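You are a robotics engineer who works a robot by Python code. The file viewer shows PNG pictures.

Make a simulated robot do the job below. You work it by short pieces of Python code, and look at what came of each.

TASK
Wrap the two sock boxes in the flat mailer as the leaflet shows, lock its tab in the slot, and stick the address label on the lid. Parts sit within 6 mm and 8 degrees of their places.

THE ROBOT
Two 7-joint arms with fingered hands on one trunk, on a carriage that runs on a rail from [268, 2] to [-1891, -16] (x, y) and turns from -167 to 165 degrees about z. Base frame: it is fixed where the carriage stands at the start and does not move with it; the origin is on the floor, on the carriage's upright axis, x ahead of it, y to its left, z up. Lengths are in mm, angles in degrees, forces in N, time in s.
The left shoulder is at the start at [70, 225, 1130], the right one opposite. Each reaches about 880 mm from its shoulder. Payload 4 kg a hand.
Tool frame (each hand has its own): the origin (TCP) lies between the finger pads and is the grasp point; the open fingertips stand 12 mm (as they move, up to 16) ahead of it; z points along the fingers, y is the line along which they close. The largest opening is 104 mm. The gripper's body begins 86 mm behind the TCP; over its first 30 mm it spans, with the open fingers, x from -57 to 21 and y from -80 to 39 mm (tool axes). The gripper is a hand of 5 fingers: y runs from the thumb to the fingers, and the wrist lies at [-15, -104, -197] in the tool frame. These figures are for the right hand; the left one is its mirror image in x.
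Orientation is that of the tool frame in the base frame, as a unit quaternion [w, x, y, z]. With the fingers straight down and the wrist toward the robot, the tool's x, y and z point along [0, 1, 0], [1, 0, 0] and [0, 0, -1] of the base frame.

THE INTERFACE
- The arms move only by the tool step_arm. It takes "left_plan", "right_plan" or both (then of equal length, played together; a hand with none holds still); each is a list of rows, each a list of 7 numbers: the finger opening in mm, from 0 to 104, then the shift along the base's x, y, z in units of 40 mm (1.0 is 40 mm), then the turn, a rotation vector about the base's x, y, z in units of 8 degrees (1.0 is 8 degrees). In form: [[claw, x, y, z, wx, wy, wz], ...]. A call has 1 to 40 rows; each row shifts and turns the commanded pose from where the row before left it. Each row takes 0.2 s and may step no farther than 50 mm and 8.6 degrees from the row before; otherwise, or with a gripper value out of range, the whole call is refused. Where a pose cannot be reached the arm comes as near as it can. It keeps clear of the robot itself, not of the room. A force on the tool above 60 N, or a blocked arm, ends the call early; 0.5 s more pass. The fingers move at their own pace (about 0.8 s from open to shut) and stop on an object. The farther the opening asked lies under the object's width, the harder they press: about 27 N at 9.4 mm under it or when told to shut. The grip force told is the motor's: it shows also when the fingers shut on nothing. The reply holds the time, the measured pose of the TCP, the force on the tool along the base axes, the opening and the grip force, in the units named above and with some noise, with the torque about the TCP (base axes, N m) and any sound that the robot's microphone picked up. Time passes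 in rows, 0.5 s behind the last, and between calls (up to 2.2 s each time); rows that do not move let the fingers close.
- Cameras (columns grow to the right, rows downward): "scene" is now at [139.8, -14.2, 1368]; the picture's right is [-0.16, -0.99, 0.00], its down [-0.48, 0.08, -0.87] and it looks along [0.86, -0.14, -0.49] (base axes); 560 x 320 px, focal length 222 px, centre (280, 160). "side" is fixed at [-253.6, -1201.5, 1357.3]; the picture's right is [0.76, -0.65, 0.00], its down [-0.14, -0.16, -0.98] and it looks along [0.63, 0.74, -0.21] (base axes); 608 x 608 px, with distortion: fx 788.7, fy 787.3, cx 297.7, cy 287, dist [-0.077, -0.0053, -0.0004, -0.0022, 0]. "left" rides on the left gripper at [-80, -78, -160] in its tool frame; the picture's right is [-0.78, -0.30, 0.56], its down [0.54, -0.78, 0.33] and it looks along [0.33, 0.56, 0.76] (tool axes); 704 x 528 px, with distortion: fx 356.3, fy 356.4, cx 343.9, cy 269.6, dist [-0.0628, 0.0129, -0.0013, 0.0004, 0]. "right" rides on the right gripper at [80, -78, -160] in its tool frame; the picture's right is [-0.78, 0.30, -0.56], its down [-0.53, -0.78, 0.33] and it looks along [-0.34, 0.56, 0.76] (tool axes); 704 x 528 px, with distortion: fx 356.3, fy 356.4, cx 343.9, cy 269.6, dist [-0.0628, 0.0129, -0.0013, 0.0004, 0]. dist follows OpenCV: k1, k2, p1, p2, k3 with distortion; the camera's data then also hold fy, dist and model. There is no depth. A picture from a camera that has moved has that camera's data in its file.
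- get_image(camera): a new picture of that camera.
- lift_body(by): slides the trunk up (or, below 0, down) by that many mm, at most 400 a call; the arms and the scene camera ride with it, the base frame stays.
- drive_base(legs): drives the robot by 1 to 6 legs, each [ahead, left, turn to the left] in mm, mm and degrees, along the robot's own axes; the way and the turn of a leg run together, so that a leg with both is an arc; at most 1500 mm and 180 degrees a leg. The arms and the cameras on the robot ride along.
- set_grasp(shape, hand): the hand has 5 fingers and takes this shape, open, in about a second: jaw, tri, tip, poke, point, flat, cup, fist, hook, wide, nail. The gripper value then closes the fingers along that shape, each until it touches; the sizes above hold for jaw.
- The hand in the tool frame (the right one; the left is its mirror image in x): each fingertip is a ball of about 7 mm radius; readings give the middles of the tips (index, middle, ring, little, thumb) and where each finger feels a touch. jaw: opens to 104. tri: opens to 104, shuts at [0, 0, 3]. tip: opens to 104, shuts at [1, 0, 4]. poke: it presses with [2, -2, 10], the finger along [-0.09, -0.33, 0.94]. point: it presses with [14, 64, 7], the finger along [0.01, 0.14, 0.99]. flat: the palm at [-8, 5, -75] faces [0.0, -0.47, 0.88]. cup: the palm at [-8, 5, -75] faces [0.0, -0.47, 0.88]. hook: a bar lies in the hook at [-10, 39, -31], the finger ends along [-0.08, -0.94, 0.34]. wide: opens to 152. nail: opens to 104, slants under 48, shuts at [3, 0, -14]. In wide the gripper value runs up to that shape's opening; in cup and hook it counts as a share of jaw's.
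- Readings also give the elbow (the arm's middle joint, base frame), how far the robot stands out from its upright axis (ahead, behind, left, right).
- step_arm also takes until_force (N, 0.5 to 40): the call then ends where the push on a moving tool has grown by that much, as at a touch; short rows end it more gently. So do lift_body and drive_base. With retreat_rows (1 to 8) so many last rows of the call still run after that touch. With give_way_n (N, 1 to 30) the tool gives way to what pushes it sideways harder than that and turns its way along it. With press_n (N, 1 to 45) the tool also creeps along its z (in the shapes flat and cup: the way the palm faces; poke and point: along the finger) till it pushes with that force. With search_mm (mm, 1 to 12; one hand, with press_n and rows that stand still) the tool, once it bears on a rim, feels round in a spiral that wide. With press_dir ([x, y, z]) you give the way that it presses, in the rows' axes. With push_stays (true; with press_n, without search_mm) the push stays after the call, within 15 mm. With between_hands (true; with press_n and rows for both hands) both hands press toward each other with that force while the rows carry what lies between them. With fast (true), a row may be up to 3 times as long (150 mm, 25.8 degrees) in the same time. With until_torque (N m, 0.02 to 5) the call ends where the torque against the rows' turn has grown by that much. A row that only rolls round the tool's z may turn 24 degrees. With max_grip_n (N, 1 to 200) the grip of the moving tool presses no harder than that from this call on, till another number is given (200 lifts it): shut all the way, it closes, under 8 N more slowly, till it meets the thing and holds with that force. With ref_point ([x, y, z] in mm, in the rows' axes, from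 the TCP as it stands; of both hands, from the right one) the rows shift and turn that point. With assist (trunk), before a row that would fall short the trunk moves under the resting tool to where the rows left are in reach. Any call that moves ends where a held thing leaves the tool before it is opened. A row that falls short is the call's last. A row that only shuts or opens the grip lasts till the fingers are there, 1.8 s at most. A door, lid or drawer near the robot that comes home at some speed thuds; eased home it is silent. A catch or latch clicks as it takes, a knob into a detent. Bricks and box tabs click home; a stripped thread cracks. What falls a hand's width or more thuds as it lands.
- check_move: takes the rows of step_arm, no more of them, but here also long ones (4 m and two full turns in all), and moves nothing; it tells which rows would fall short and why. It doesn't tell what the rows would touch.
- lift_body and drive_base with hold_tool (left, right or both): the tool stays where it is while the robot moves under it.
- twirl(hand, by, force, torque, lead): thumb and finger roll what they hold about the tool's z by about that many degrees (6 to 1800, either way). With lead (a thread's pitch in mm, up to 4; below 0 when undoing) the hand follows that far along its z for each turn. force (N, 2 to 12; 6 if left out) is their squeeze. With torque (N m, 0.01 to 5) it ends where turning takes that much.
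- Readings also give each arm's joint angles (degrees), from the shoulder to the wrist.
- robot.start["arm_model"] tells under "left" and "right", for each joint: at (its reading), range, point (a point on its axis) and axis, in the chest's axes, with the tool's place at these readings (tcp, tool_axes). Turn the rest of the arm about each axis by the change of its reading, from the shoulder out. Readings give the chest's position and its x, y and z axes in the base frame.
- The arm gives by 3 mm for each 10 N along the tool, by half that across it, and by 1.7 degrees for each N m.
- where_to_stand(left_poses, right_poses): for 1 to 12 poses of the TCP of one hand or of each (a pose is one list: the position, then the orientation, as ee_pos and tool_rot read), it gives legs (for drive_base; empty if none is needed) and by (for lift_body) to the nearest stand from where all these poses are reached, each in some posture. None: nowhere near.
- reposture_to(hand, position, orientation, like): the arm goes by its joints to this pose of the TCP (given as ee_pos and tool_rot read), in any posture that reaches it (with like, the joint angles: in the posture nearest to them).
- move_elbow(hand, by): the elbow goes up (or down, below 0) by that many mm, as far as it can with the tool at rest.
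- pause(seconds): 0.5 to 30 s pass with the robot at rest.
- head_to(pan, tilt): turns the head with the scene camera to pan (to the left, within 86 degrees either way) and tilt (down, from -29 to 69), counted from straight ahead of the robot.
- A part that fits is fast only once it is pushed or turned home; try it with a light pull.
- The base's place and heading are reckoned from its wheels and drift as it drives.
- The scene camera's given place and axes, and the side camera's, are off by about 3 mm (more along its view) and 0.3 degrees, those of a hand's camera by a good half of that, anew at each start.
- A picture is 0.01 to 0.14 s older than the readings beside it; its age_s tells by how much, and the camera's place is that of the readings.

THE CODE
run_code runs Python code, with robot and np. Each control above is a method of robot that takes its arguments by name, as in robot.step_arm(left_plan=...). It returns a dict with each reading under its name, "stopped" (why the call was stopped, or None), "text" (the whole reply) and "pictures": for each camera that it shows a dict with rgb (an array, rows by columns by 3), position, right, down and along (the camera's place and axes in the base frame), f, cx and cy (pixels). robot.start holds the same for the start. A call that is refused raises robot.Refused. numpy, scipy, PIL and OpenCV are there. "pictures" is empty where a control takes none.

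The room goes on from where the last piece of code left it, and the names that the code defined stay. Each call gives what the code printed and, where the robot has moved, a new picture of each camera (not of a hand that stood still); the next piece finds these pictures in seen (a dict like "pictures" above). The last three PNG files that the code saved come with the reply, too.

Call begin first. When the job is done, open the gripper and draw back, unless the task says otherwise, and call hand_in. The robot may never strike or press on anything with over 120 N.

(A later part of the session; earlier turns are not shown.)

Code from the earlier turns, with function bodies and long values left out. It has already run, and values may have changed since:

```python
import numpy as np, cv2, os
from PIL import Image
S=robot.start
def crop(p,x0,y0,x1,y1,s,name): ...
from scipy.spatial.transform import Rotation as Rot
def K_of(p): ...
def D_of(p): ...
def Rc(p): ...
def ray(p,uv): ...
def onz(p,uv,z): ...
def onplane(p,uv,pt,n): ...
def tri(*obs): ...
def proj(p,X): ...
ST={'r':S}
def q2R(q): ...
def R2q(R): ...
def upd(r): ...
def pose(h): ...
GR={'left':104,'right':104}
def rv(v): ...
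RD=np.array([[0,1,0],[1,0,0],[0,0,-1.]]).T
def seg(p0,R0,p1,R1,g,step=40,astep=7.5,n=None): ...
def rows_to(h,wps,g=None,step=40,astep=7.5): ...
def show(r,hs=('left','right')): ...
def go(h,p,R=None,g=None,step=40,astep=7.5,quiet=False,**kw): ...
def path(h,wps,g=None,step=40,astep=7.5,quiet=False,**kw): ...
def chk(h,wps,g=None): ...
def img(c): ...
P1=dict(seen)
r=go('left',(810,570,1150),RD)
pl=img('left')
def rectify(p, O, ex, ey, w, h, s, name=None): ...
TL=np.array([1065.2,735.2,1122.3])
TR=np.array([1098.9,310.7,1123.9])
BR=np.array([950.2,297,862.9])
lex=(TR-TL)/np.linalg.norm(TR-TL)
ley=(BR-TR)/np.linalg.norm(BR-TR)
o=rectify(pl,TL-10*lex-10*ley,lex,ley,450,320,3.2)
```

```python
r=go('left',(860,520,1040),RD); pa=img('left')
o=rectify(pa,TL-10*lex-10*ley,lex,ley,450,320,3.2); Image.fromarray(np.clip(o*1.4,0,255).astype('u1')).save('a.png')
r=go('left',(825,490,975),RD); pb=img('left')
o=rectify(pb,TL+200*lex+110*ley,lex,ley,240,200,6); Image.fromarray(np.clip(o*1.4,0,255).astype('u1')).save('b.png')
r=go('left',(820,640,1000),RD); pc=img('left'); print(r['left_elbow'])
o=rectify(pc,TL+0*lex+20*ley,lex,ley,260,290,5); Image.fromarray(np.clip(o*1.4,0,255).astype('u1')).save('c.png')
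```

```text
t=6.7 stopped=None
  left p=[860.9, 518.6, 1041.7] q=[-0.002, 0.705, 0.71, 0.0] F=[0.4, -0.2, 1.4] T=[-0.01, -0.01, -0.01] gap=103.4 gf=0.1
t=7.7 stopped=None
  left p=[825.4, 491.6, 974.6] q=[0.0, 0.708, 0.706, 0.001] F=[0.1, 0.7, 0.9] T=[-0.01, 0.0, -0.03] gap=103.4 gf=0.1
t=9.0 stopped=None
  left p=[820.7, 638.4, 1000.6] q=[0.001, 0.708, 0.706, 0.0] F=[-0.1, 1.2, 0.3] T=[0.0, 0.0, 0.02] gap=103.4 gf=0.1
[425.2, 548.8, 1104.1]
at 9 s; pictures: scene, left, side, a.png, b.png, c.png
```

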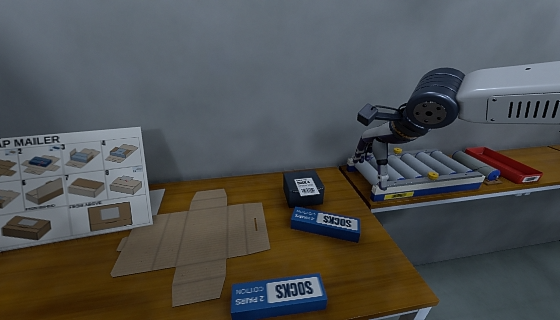

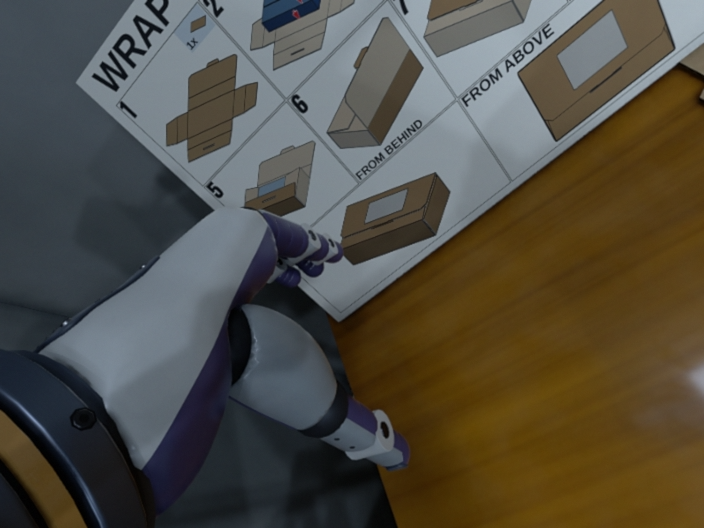

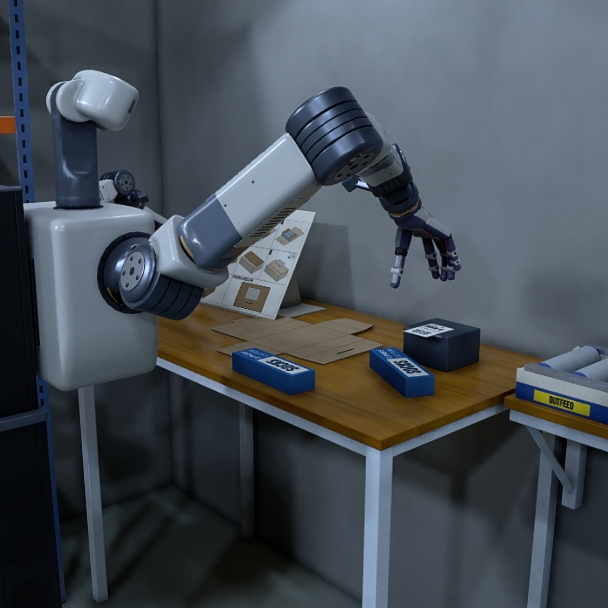

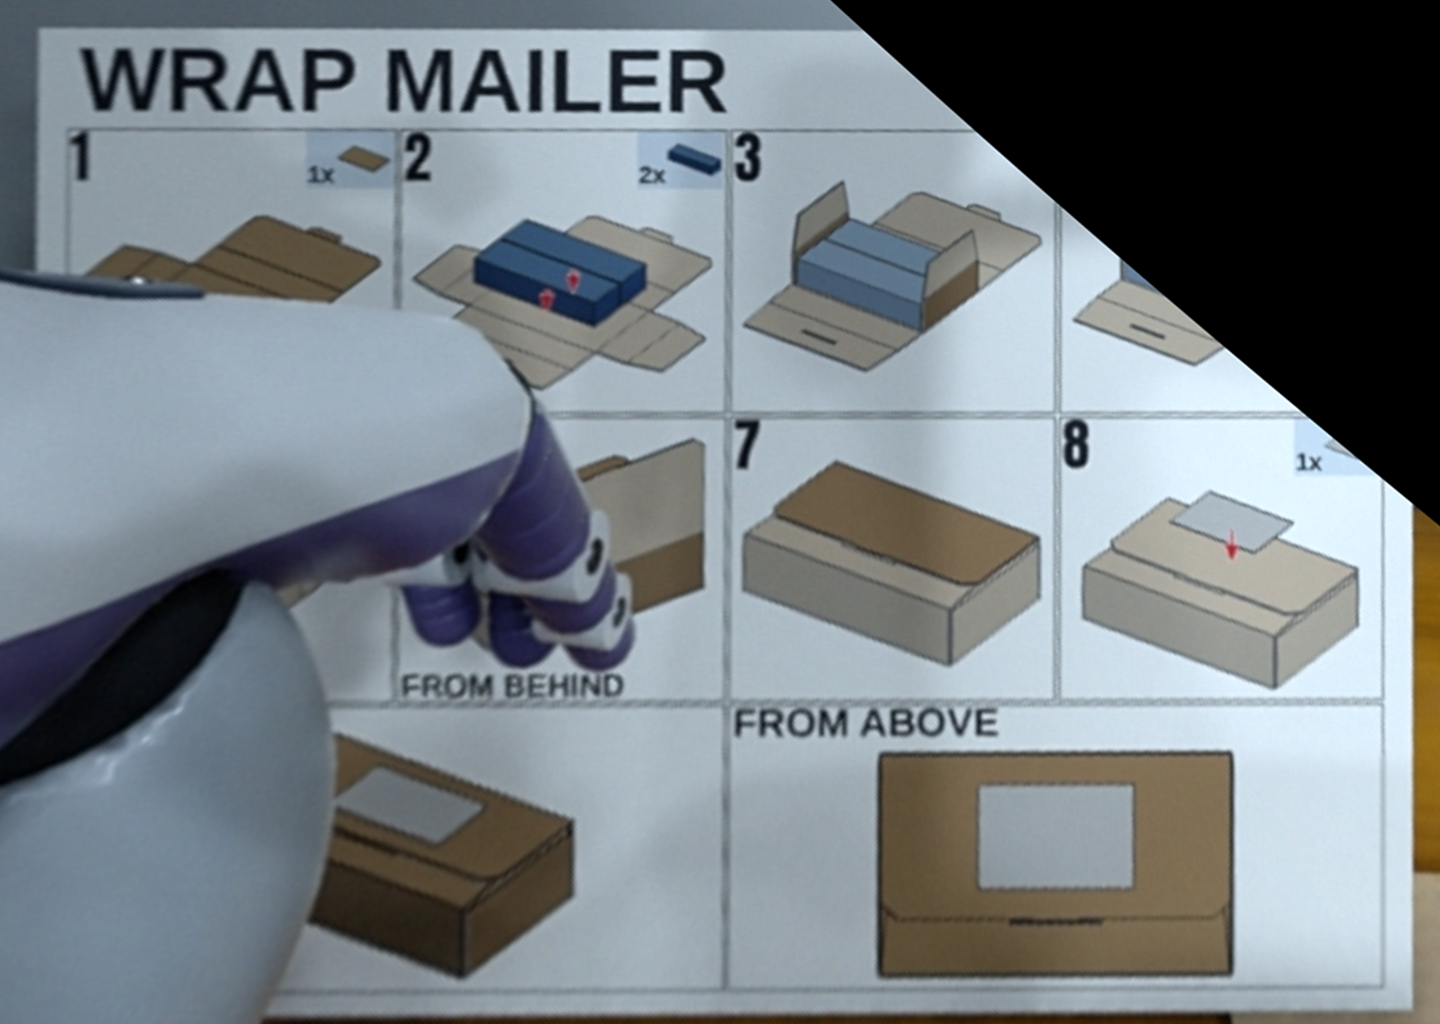

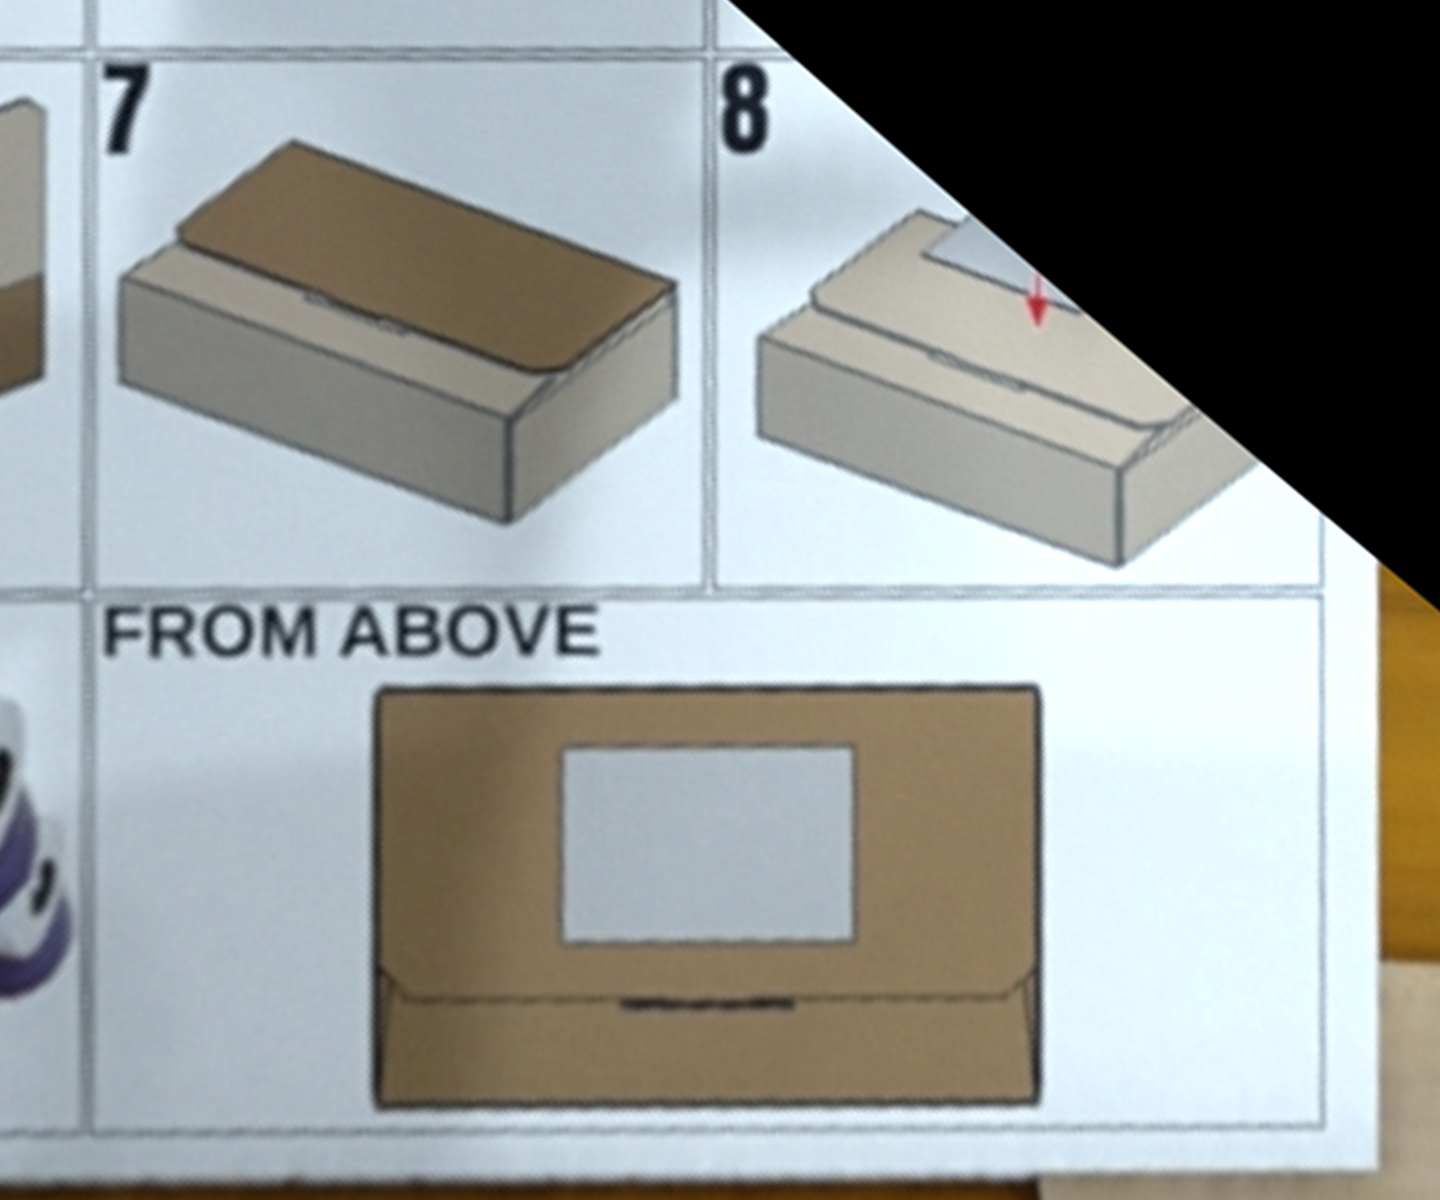

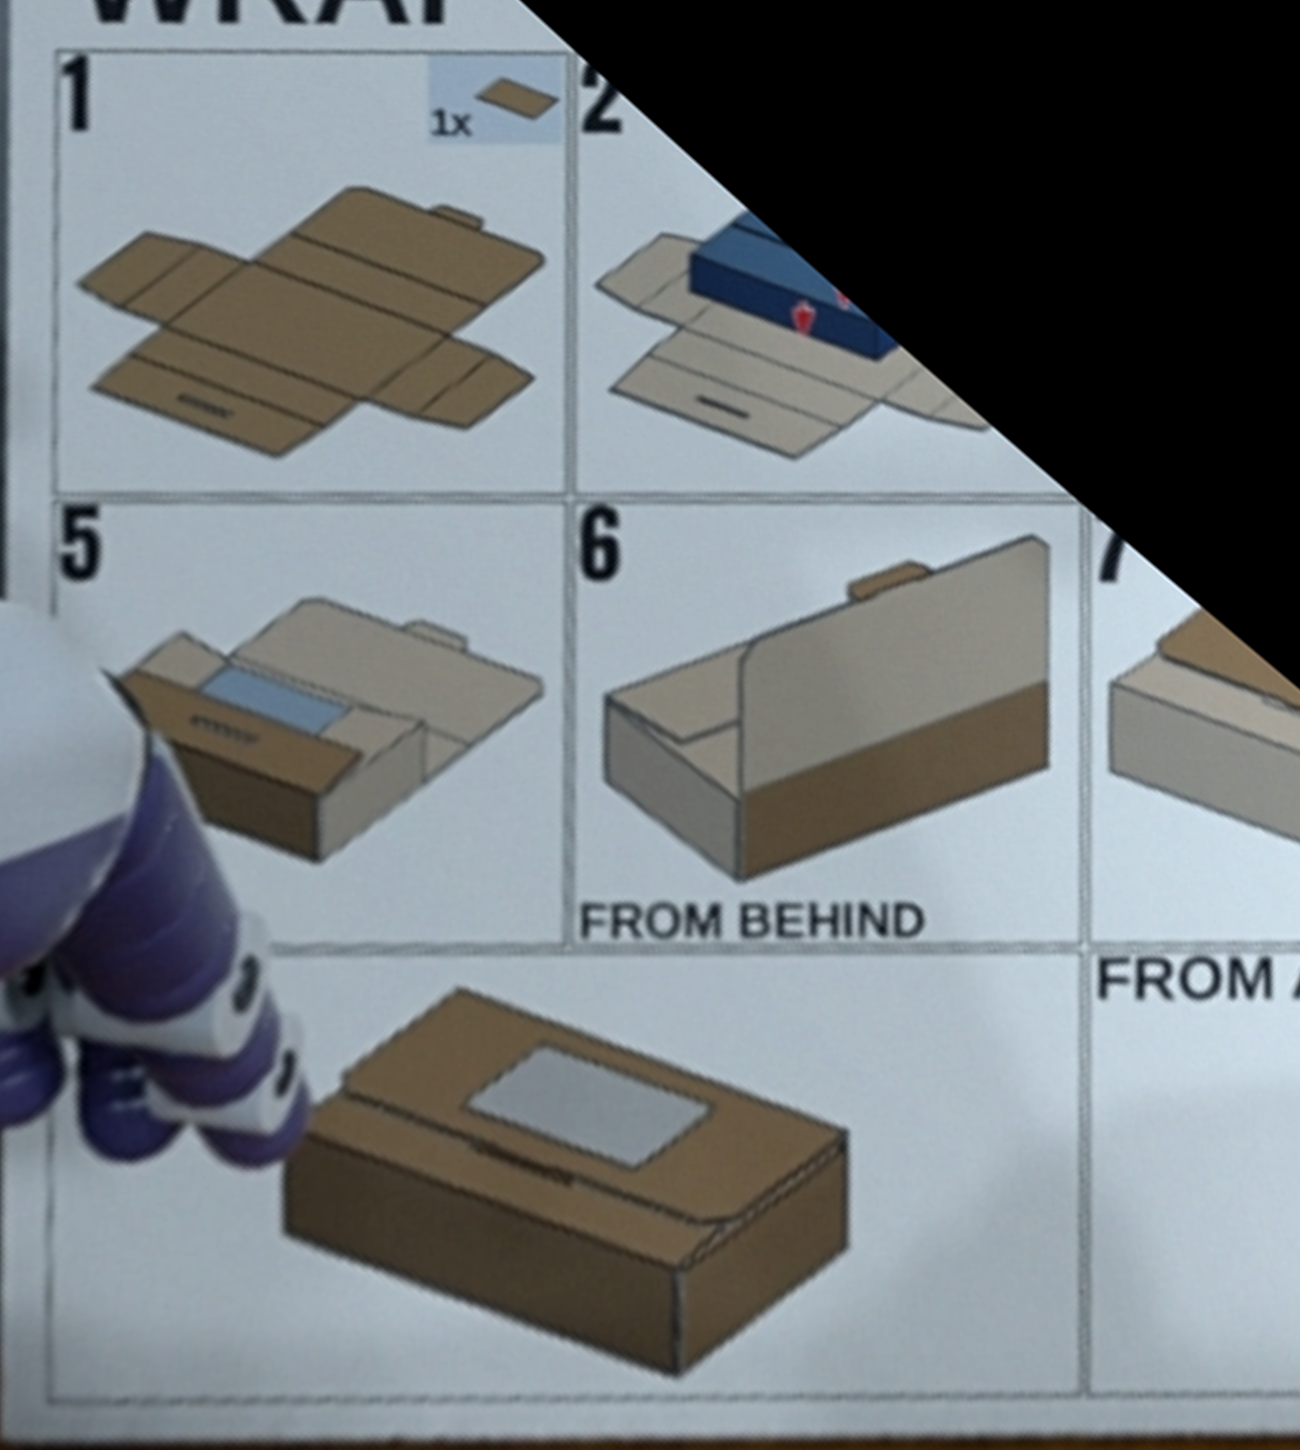

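```python
def top(p,z,x0,x1,y0,y1,s,name=None,gain=1.4,grid=20):
    # picture up = +x, picture right = -y
    o=rectify(p,(x1,y1,z),(0,-1,0),(-1,0,0),y1-y0,x1-x0,s)
    o=np.clip(o*gain,0,255).astype('u1').copy()
    if grid:
        for x in range(int(np.ceil(x0/grid)*grid),int(x1)+1,grid):
            v=int((x1-x)*s); cv2.line(o,(0,v),(12,v),(255,255,0),1); cv2.putText(o,str(x),(14,v+4),0,0.4,(255,255,0),1)
            for y in range(int(np.ceil(y0/grid)*grid),int(y1)+1,grid):
                u=int((y1-y)*s); cv2.circle(o,(u,v),1,(0,255,255),-1)
        for y in range(int(np.ceil(y0/grid)*grid),int(y1)+1,grid):
            u=int((y1-y)*s); cv2.line(o,(u,0),(u,12),(255,255,0),1); cv2.putText(o,str(y),(u-12,24),0,0.4,(255,255,0),1)
    if name: Image.fromarray(o).save(name)
    return o
r=go('left',(790,430,960),RD); m1=img('left')
r=go('left',(850,300,1040),RD); m2=img('left')
top(m2,862,690,1110,-70,370,3,'a.png')
crop(m1,352,0,704,264,4,'b.png')
Image.fromarray(m1['rgb']).save('c.png')
```

```text
t=10.8 stopped=None
  left p=[789.9, 429.3, 960.9] q=[0.0, 0.708, 0.706, 0.002] F=[0.0, -0.5, -0.2] T=[-0.01, 0.01, 0.01] gap=103.4 gf=0.0
t=12.3 stopped=None
  left p=[850.5, 301.0, 1039.5] q=[-0.001, 0.704, 0.71, 0.001] F=[0.1, -0.4, 0.2] T=[0.0, 0.02, -0.01] gap=103.4 gf=0.0
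at 12 s; pictures: scene, left, side, a.png, b.png, c.png
```

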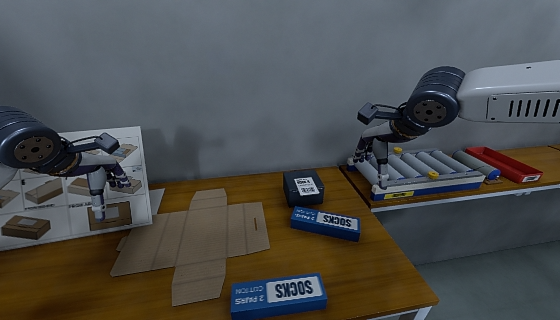

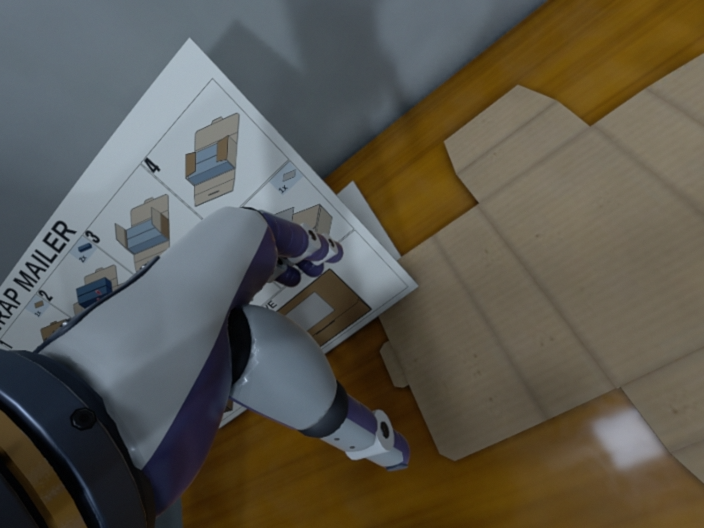

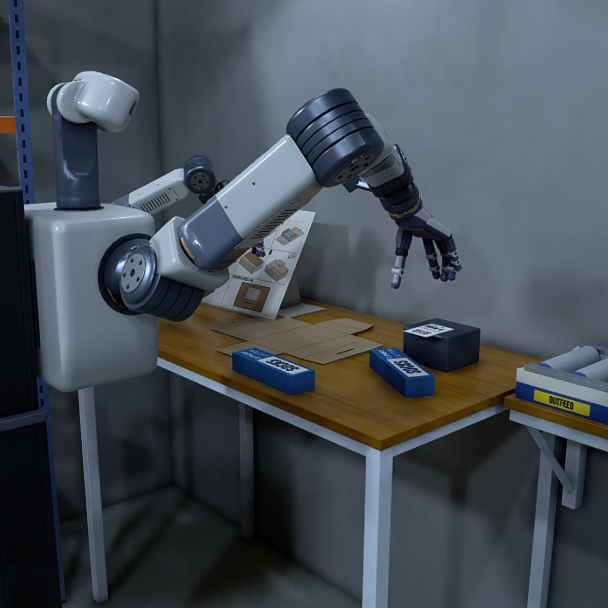

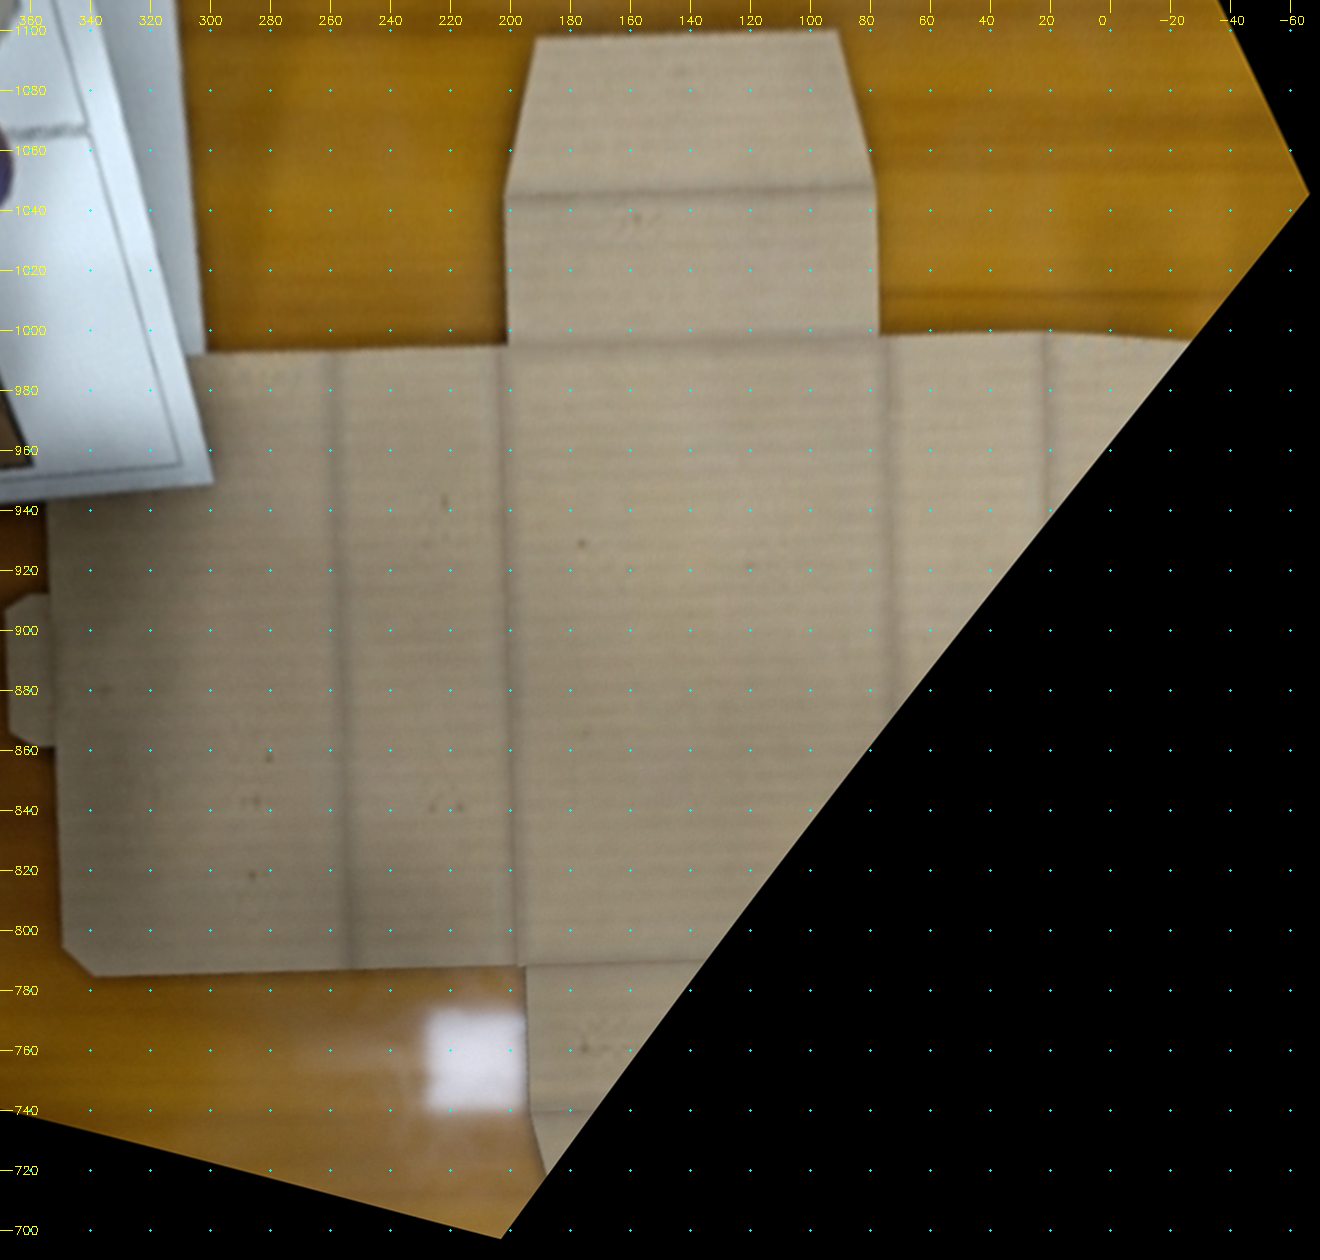

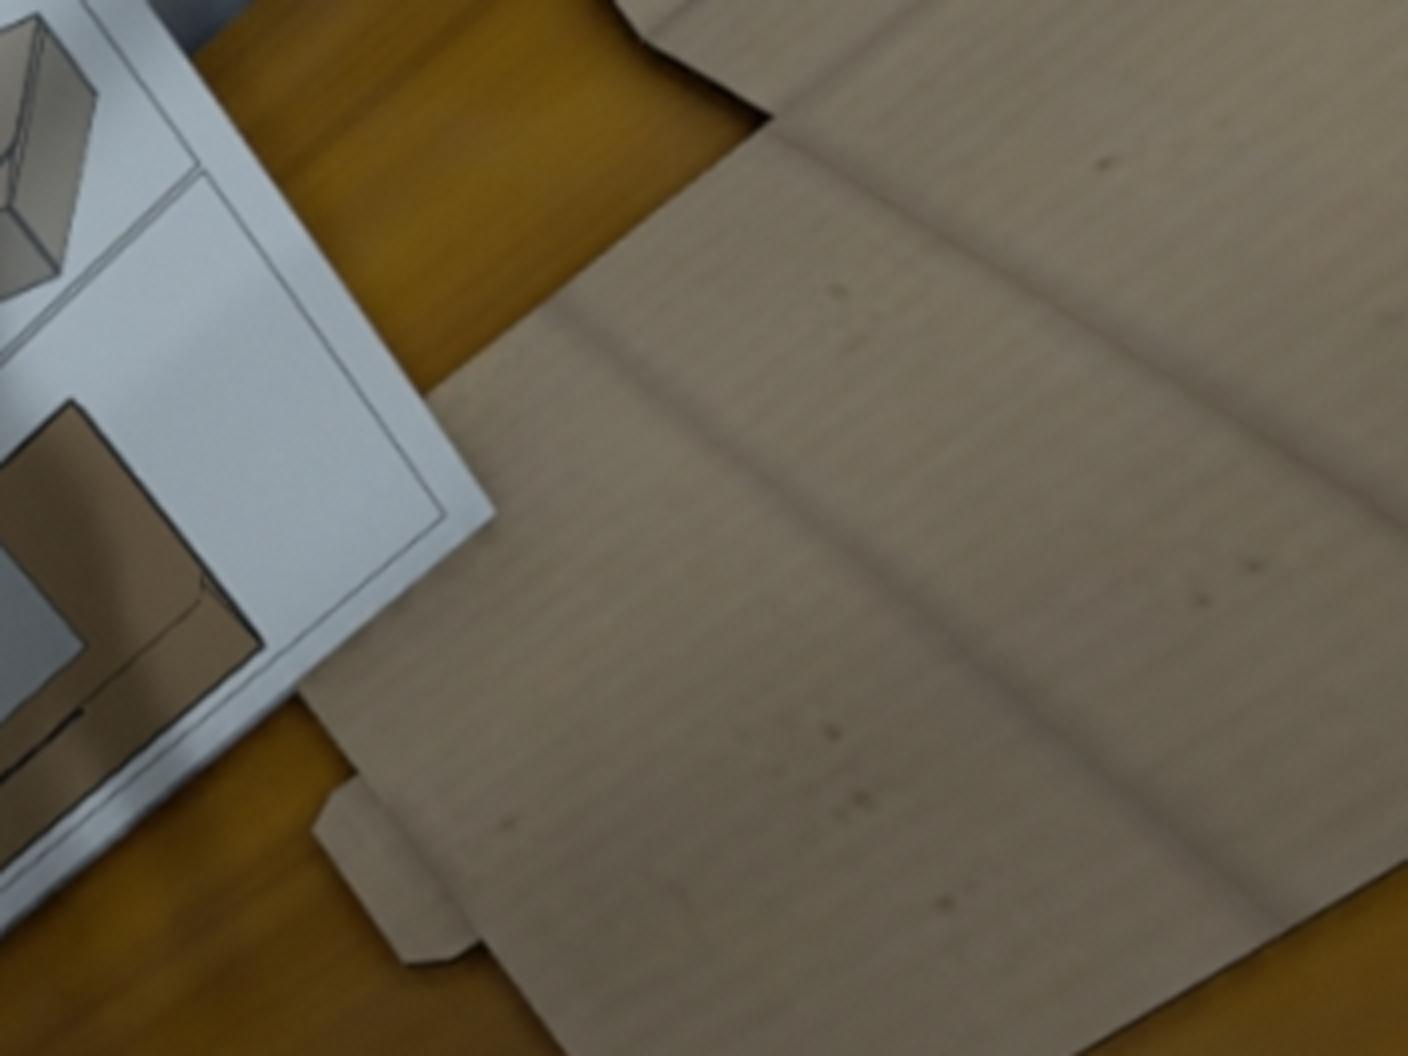

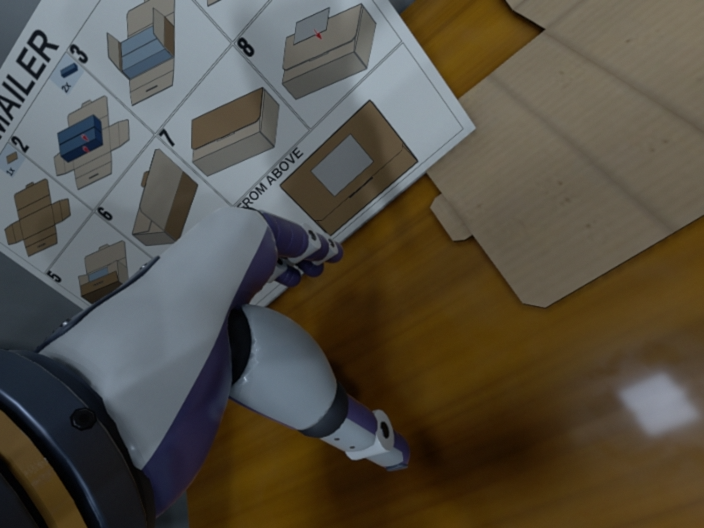

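```python
r=go('left',(790,200,1040),RD); m3=img('left')
r=go('left',(900,170,1020),RD); m4=img('left')
r=go('left',(760,420,1080),RD)
r=go('right',(800,-140,1060),RD); m5=img('right')
r=go('right',(740,-20,1040),RD); m6=img('right')
r=go('right',(880,-20,1020),RD); m7=img('right')
Image.fromarray(np.vstack([np.hstack([m3['rgb'],m4['rgb']]),np.hstack([m5['rgb'],m6['rgb']])])).save('a.png')
top(m3,862,670,1110,-70,370,3,'b.png')
top(m6,862,670,1110,-70,370,3,'c.png')
```

```text
t=13.6 stopped=None
  left p=[788.4, 198.9, 1041.0] q=[0.0, 0.708, 0.707, 0.001] F=[0.9, -0.5, -0.4] T=[-0.04, 0.05, 0.0] gap=103.4 gf=0.0
t=14.6 stopped=None
  left p=[899.3, 172.6, 1020.0] q=[-0.001, 0.708, 0.706, -0.001] F=[0.4, 0.0, 0.1] T=[-0.03, 0.02, 0.04] gap=103.4 gf=0.0
t=16.7 stopped=None
  left p=[761.2, 419.1, 1079.3] q=[0.005, 0.705, 0.71, -0.001] F=[-0.9, 1.2, 0.2] T=[0.01, 0.03, 0.01] gap=103.4 gf=0.0
t=18.0 stopped=None
  right p=[800.4, -140.2, 1061.5] q=[0.001, 0.708, 0.706, 0.0] F=[0.7, 0.4, -0.1] T=[-0.01, 0.02, 0.02] gap=103.7 gf=0.1
t=19.3 stopped=None
  right p=[763.5, -63.2, 1045.9] q=[0.002, 0.705, 0.71, 0.0] F=[-0.3, -0.6, 0.2] T=[-0.03, -0.01, 0.01] gap=103.6 gf=0.1
t=19.7 stopped=None
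  right p=[763.7, -63.7, 1045.7] q=[0.001, 0.704, 0.71, -0.001] F=[0.5, -0.3, -0.2] T=[0.01, 0.02, 0.0] gap=103.6 gf=0.0
at 20 s; pictures: scene, right, left, side, a.png, b.png, c.png
```

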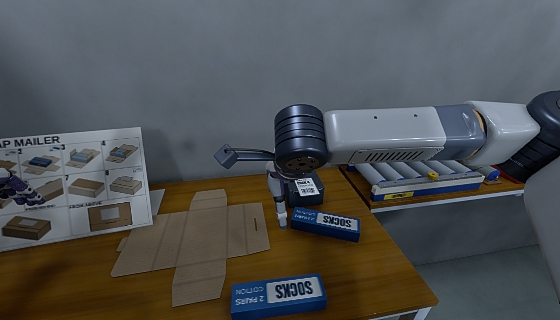

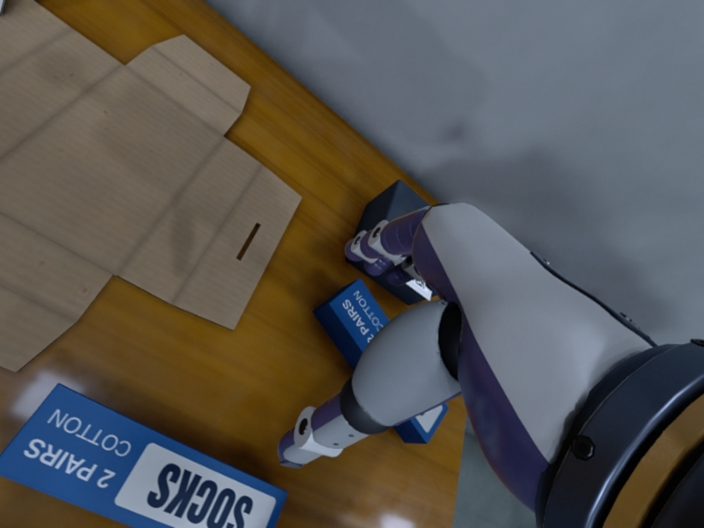

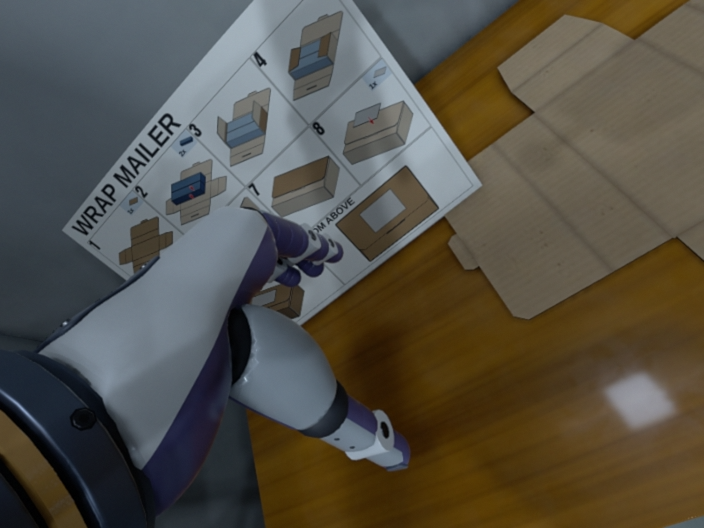

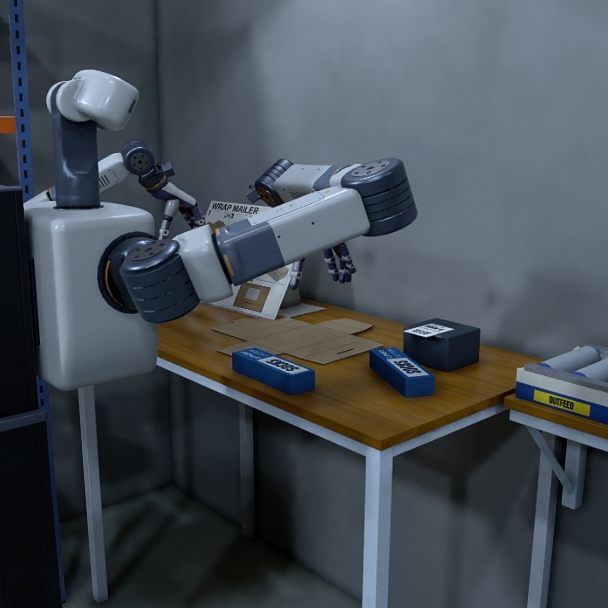

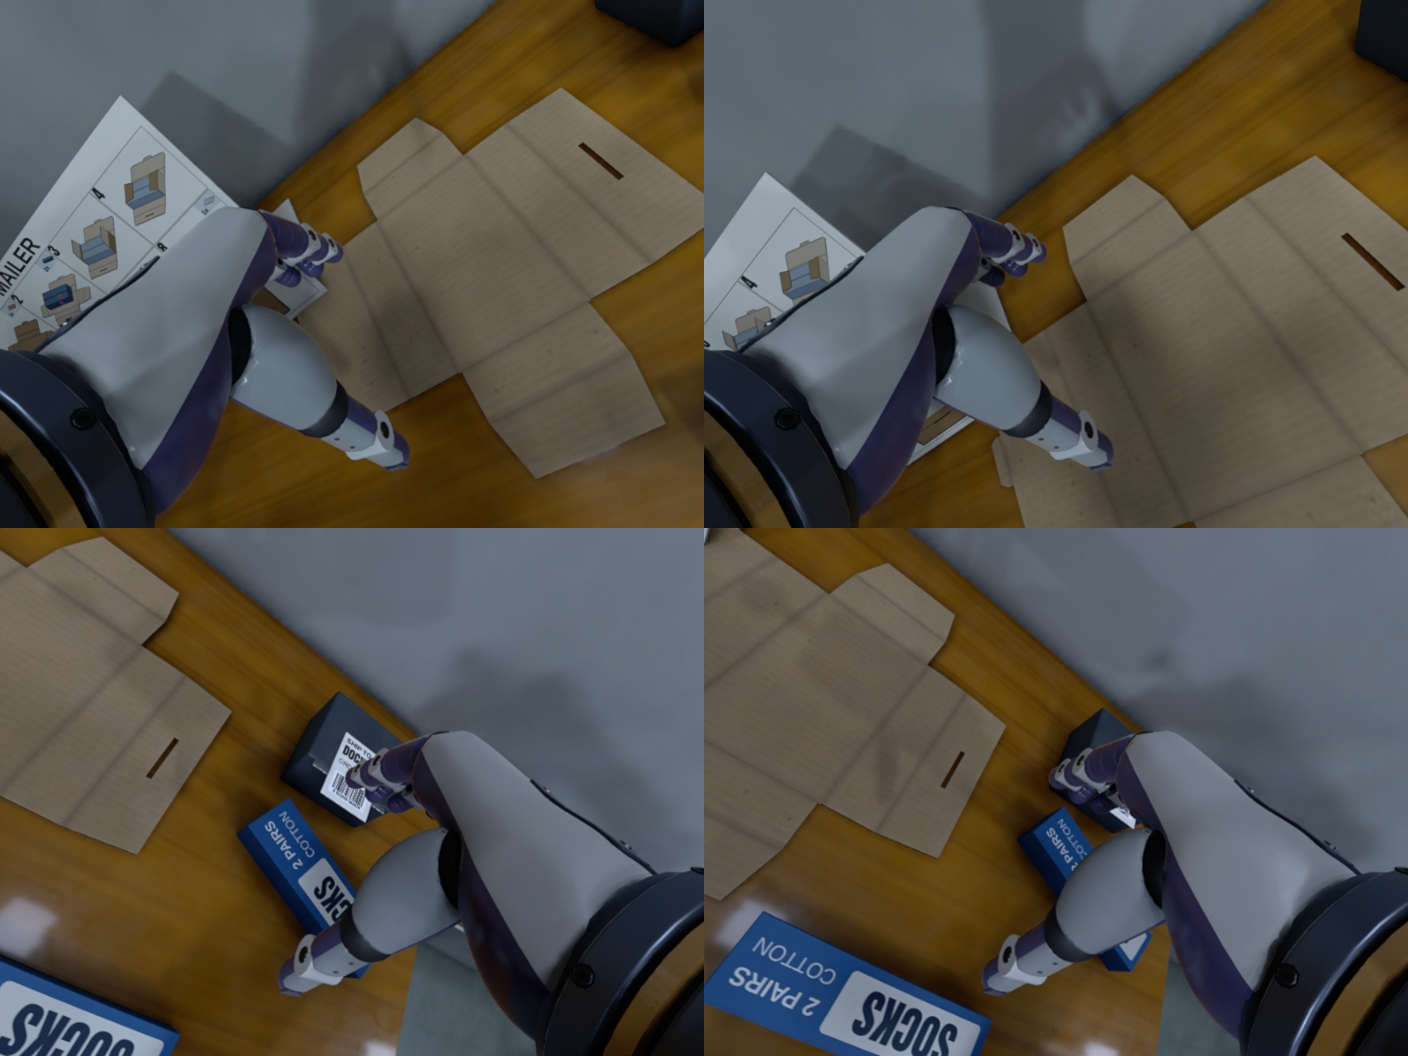

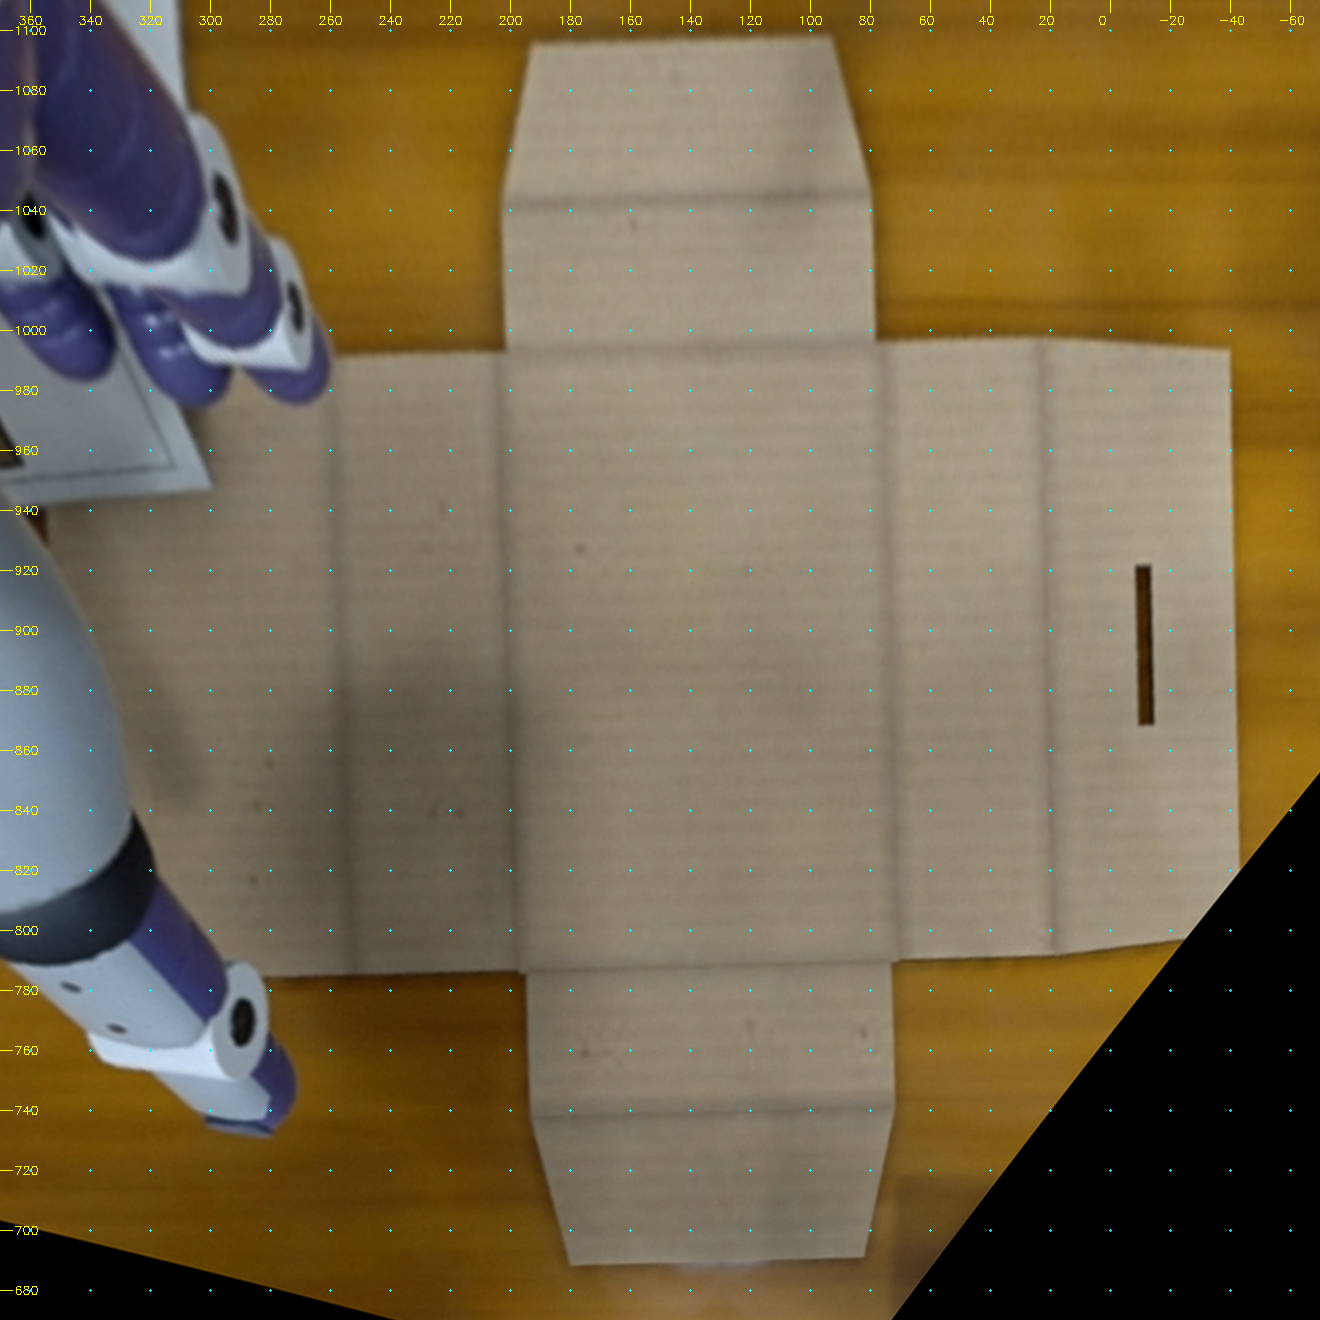

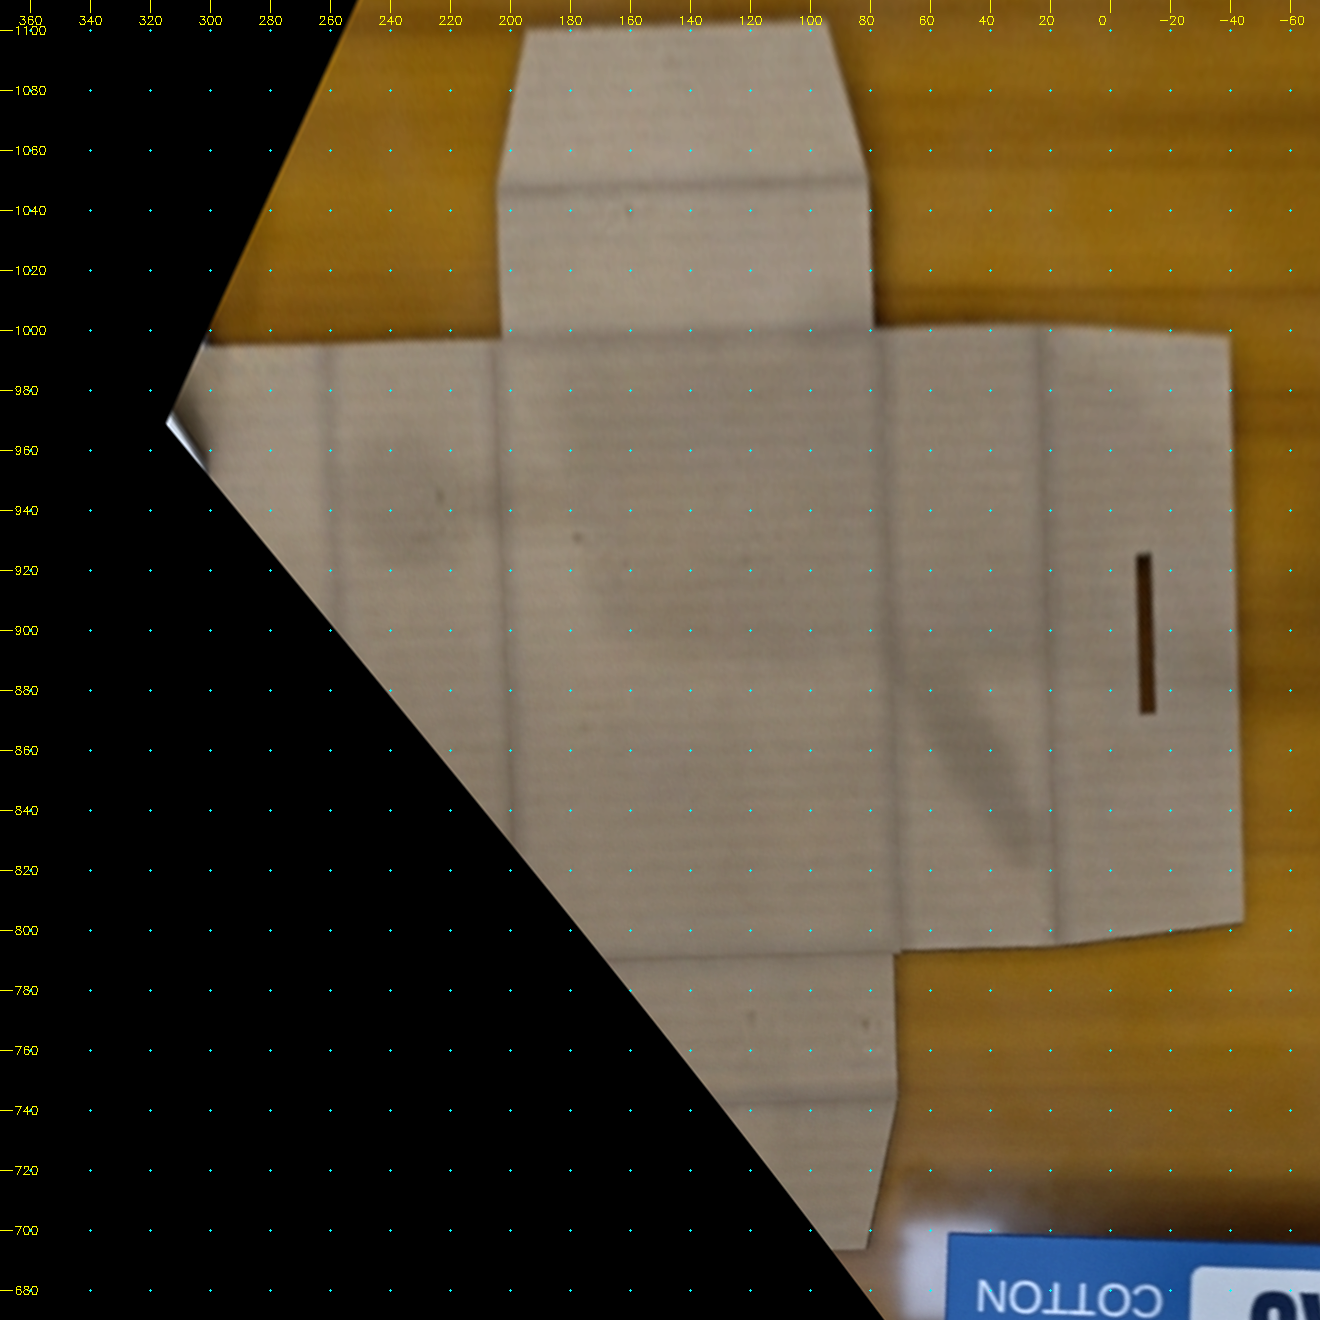

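```python
print(r['text'])
AM=S['arm_model']
def fk(h,q,chest=None,full=False):
    m=AM[h]; R=np.eye(3); t=np.zeros(3); pts=[];axs=[]
    for i in range(7):
        a=np.array(m['axis'][i],float); a/=np.linalg.norm(a); c=np.array(m['point'][i],float)
        pts.append(R@c+t); axs.append(R@a)
        Ri=Rot.from_rotvec(a*np.radians(q[i]-m['at'][i])).as_matrix()
        t=R@(c-Ri@c)+t; R=R@Ri
    p=R@np.array(m['tcp'])+t; Rt=R@np.array(m['tool_axes']).T
    if chest is None: chest=(np.array(ST['r']['chest position']),np.array(ST['r']['chest axes']).T)
    cp,cR=chest
    if full: return cp+cR@p,cR@Rt,np.array(pts)@cR.T+cp,np.array(axs)@cR.T
    return cp+cR@p,cR@Rt
for h in('left','right'):
    p,R,pts,axs=fk(h,ST['r'][h+'_joint angles'],full=True); print(h,p,pose(h)[0],np.degrees(Rot.from_matrix(R@pose(h)[1].T).as_rotvec())); print(pts)
```

```text
time_s: 19.7
left_ee_pos: [761.0, 418.9, 1079.3]
left_tool_rot: [0.004, 0.705, 0.71, -0.002]
left_wrist_force: [0.1, 0.4, 0.2]
left_wrist_torque: [-0.04, 0.0, -0.01]
left_finger_gap: 103.4
left_finger_force: 0.0
left_shape: jaw
left_fingertips: [[-5.9, 58.6, 2.9], [11.9, 58.8, 4.3], [27.9, 60.9, 0.3], [42.4, 56.9, -19.3], [-0.8, -58.9, 1.5]]
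left_joint angles: [73.9, 79.0, -45.3, 108.6, 79.2, -85.3, 26.9]
left_elbow: [402.2, 557.5, 1123.6]
right_ee_pos: [763.7, -63.7, 1045.7]
right_tool_rot: [0.001, 0.704, 0.71, -0.001]
right_wrist_force: [0.5, -0.3, -0.2]
right_wrist_torque: [0.01, 0.02, 0.0]
right_finger_gap: 103.6
right_finger_force: 0.0
right_shape: jaw
right_fingertips: [[6.8, 57.8, 1.9], [-10.6, 57.9, 4.2], [-27.3, 59.1, 0.0], [-43.2, 57.6, -18.3], [0.1, -59.1, 1.8]]
right_joint angles: [-66.3, 146.7, 84.2, 116.2, 74.1, -83.0, 83.9]
right_elbow: [595.4, -390.8, 1249.6]
right hand out of reach, approached as far as the arm can: row 1 (row 1: joint 1, 2 at its end (1 is at the shoulder); short by 32.0 mm and 0.0 degrees)
right joints allow a turn about the tool's z of: [0.0, -100.0]
trunk travel left (down, up): [-625.0, 315.0]
robot x, y, heading: [253.1, 3.2, 0.5]
stands out: [587.0, 2365.0, 626.0, 460.0]
chest position: [250.3, 3.4, 1130.0]
chest axes: [[1.0, -0.0017, 0.0002], [0.0017, 1.0, 0.0], [-0.0002, 0.0, 1.0]]
head pan, tilt: [-9.0, 29.1]
left [ 758.2  419.2 1078.5] [ 761.   418.9 1079.3] [ 0.   0.1 -0.1]
[[ 320.6  158.3 1130. ]
 [ 320.7  228.3 1130. ]
 [ 339.5  328.4 1124.6]
 [ 400.9  559.2 1121.7]
 [ 487.8  531.6 1172.3]
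 [ 653.4  435.2 1275.5]
 [ 686.6  435.  1231.6]]
right [ 761.4  -62.7 1046. ] [ 763.7  -63.7 1045.7] [ 0.1 -0.1  0. ]
[[ 320.  -151.7 1130. ]
 [ 319.9 -221.7 1130. ]
 [ 397.9 -277.9 1164.3]
 [ 590.6 -392.3 1246.9]
 [ 624.3 -293.5 1250.5]
 [ 656.7  -78.5 1243.1]
 [ 689.9  -78.3 1199.2]]
at 20 s; pictures: none, as the robot has not moved
```

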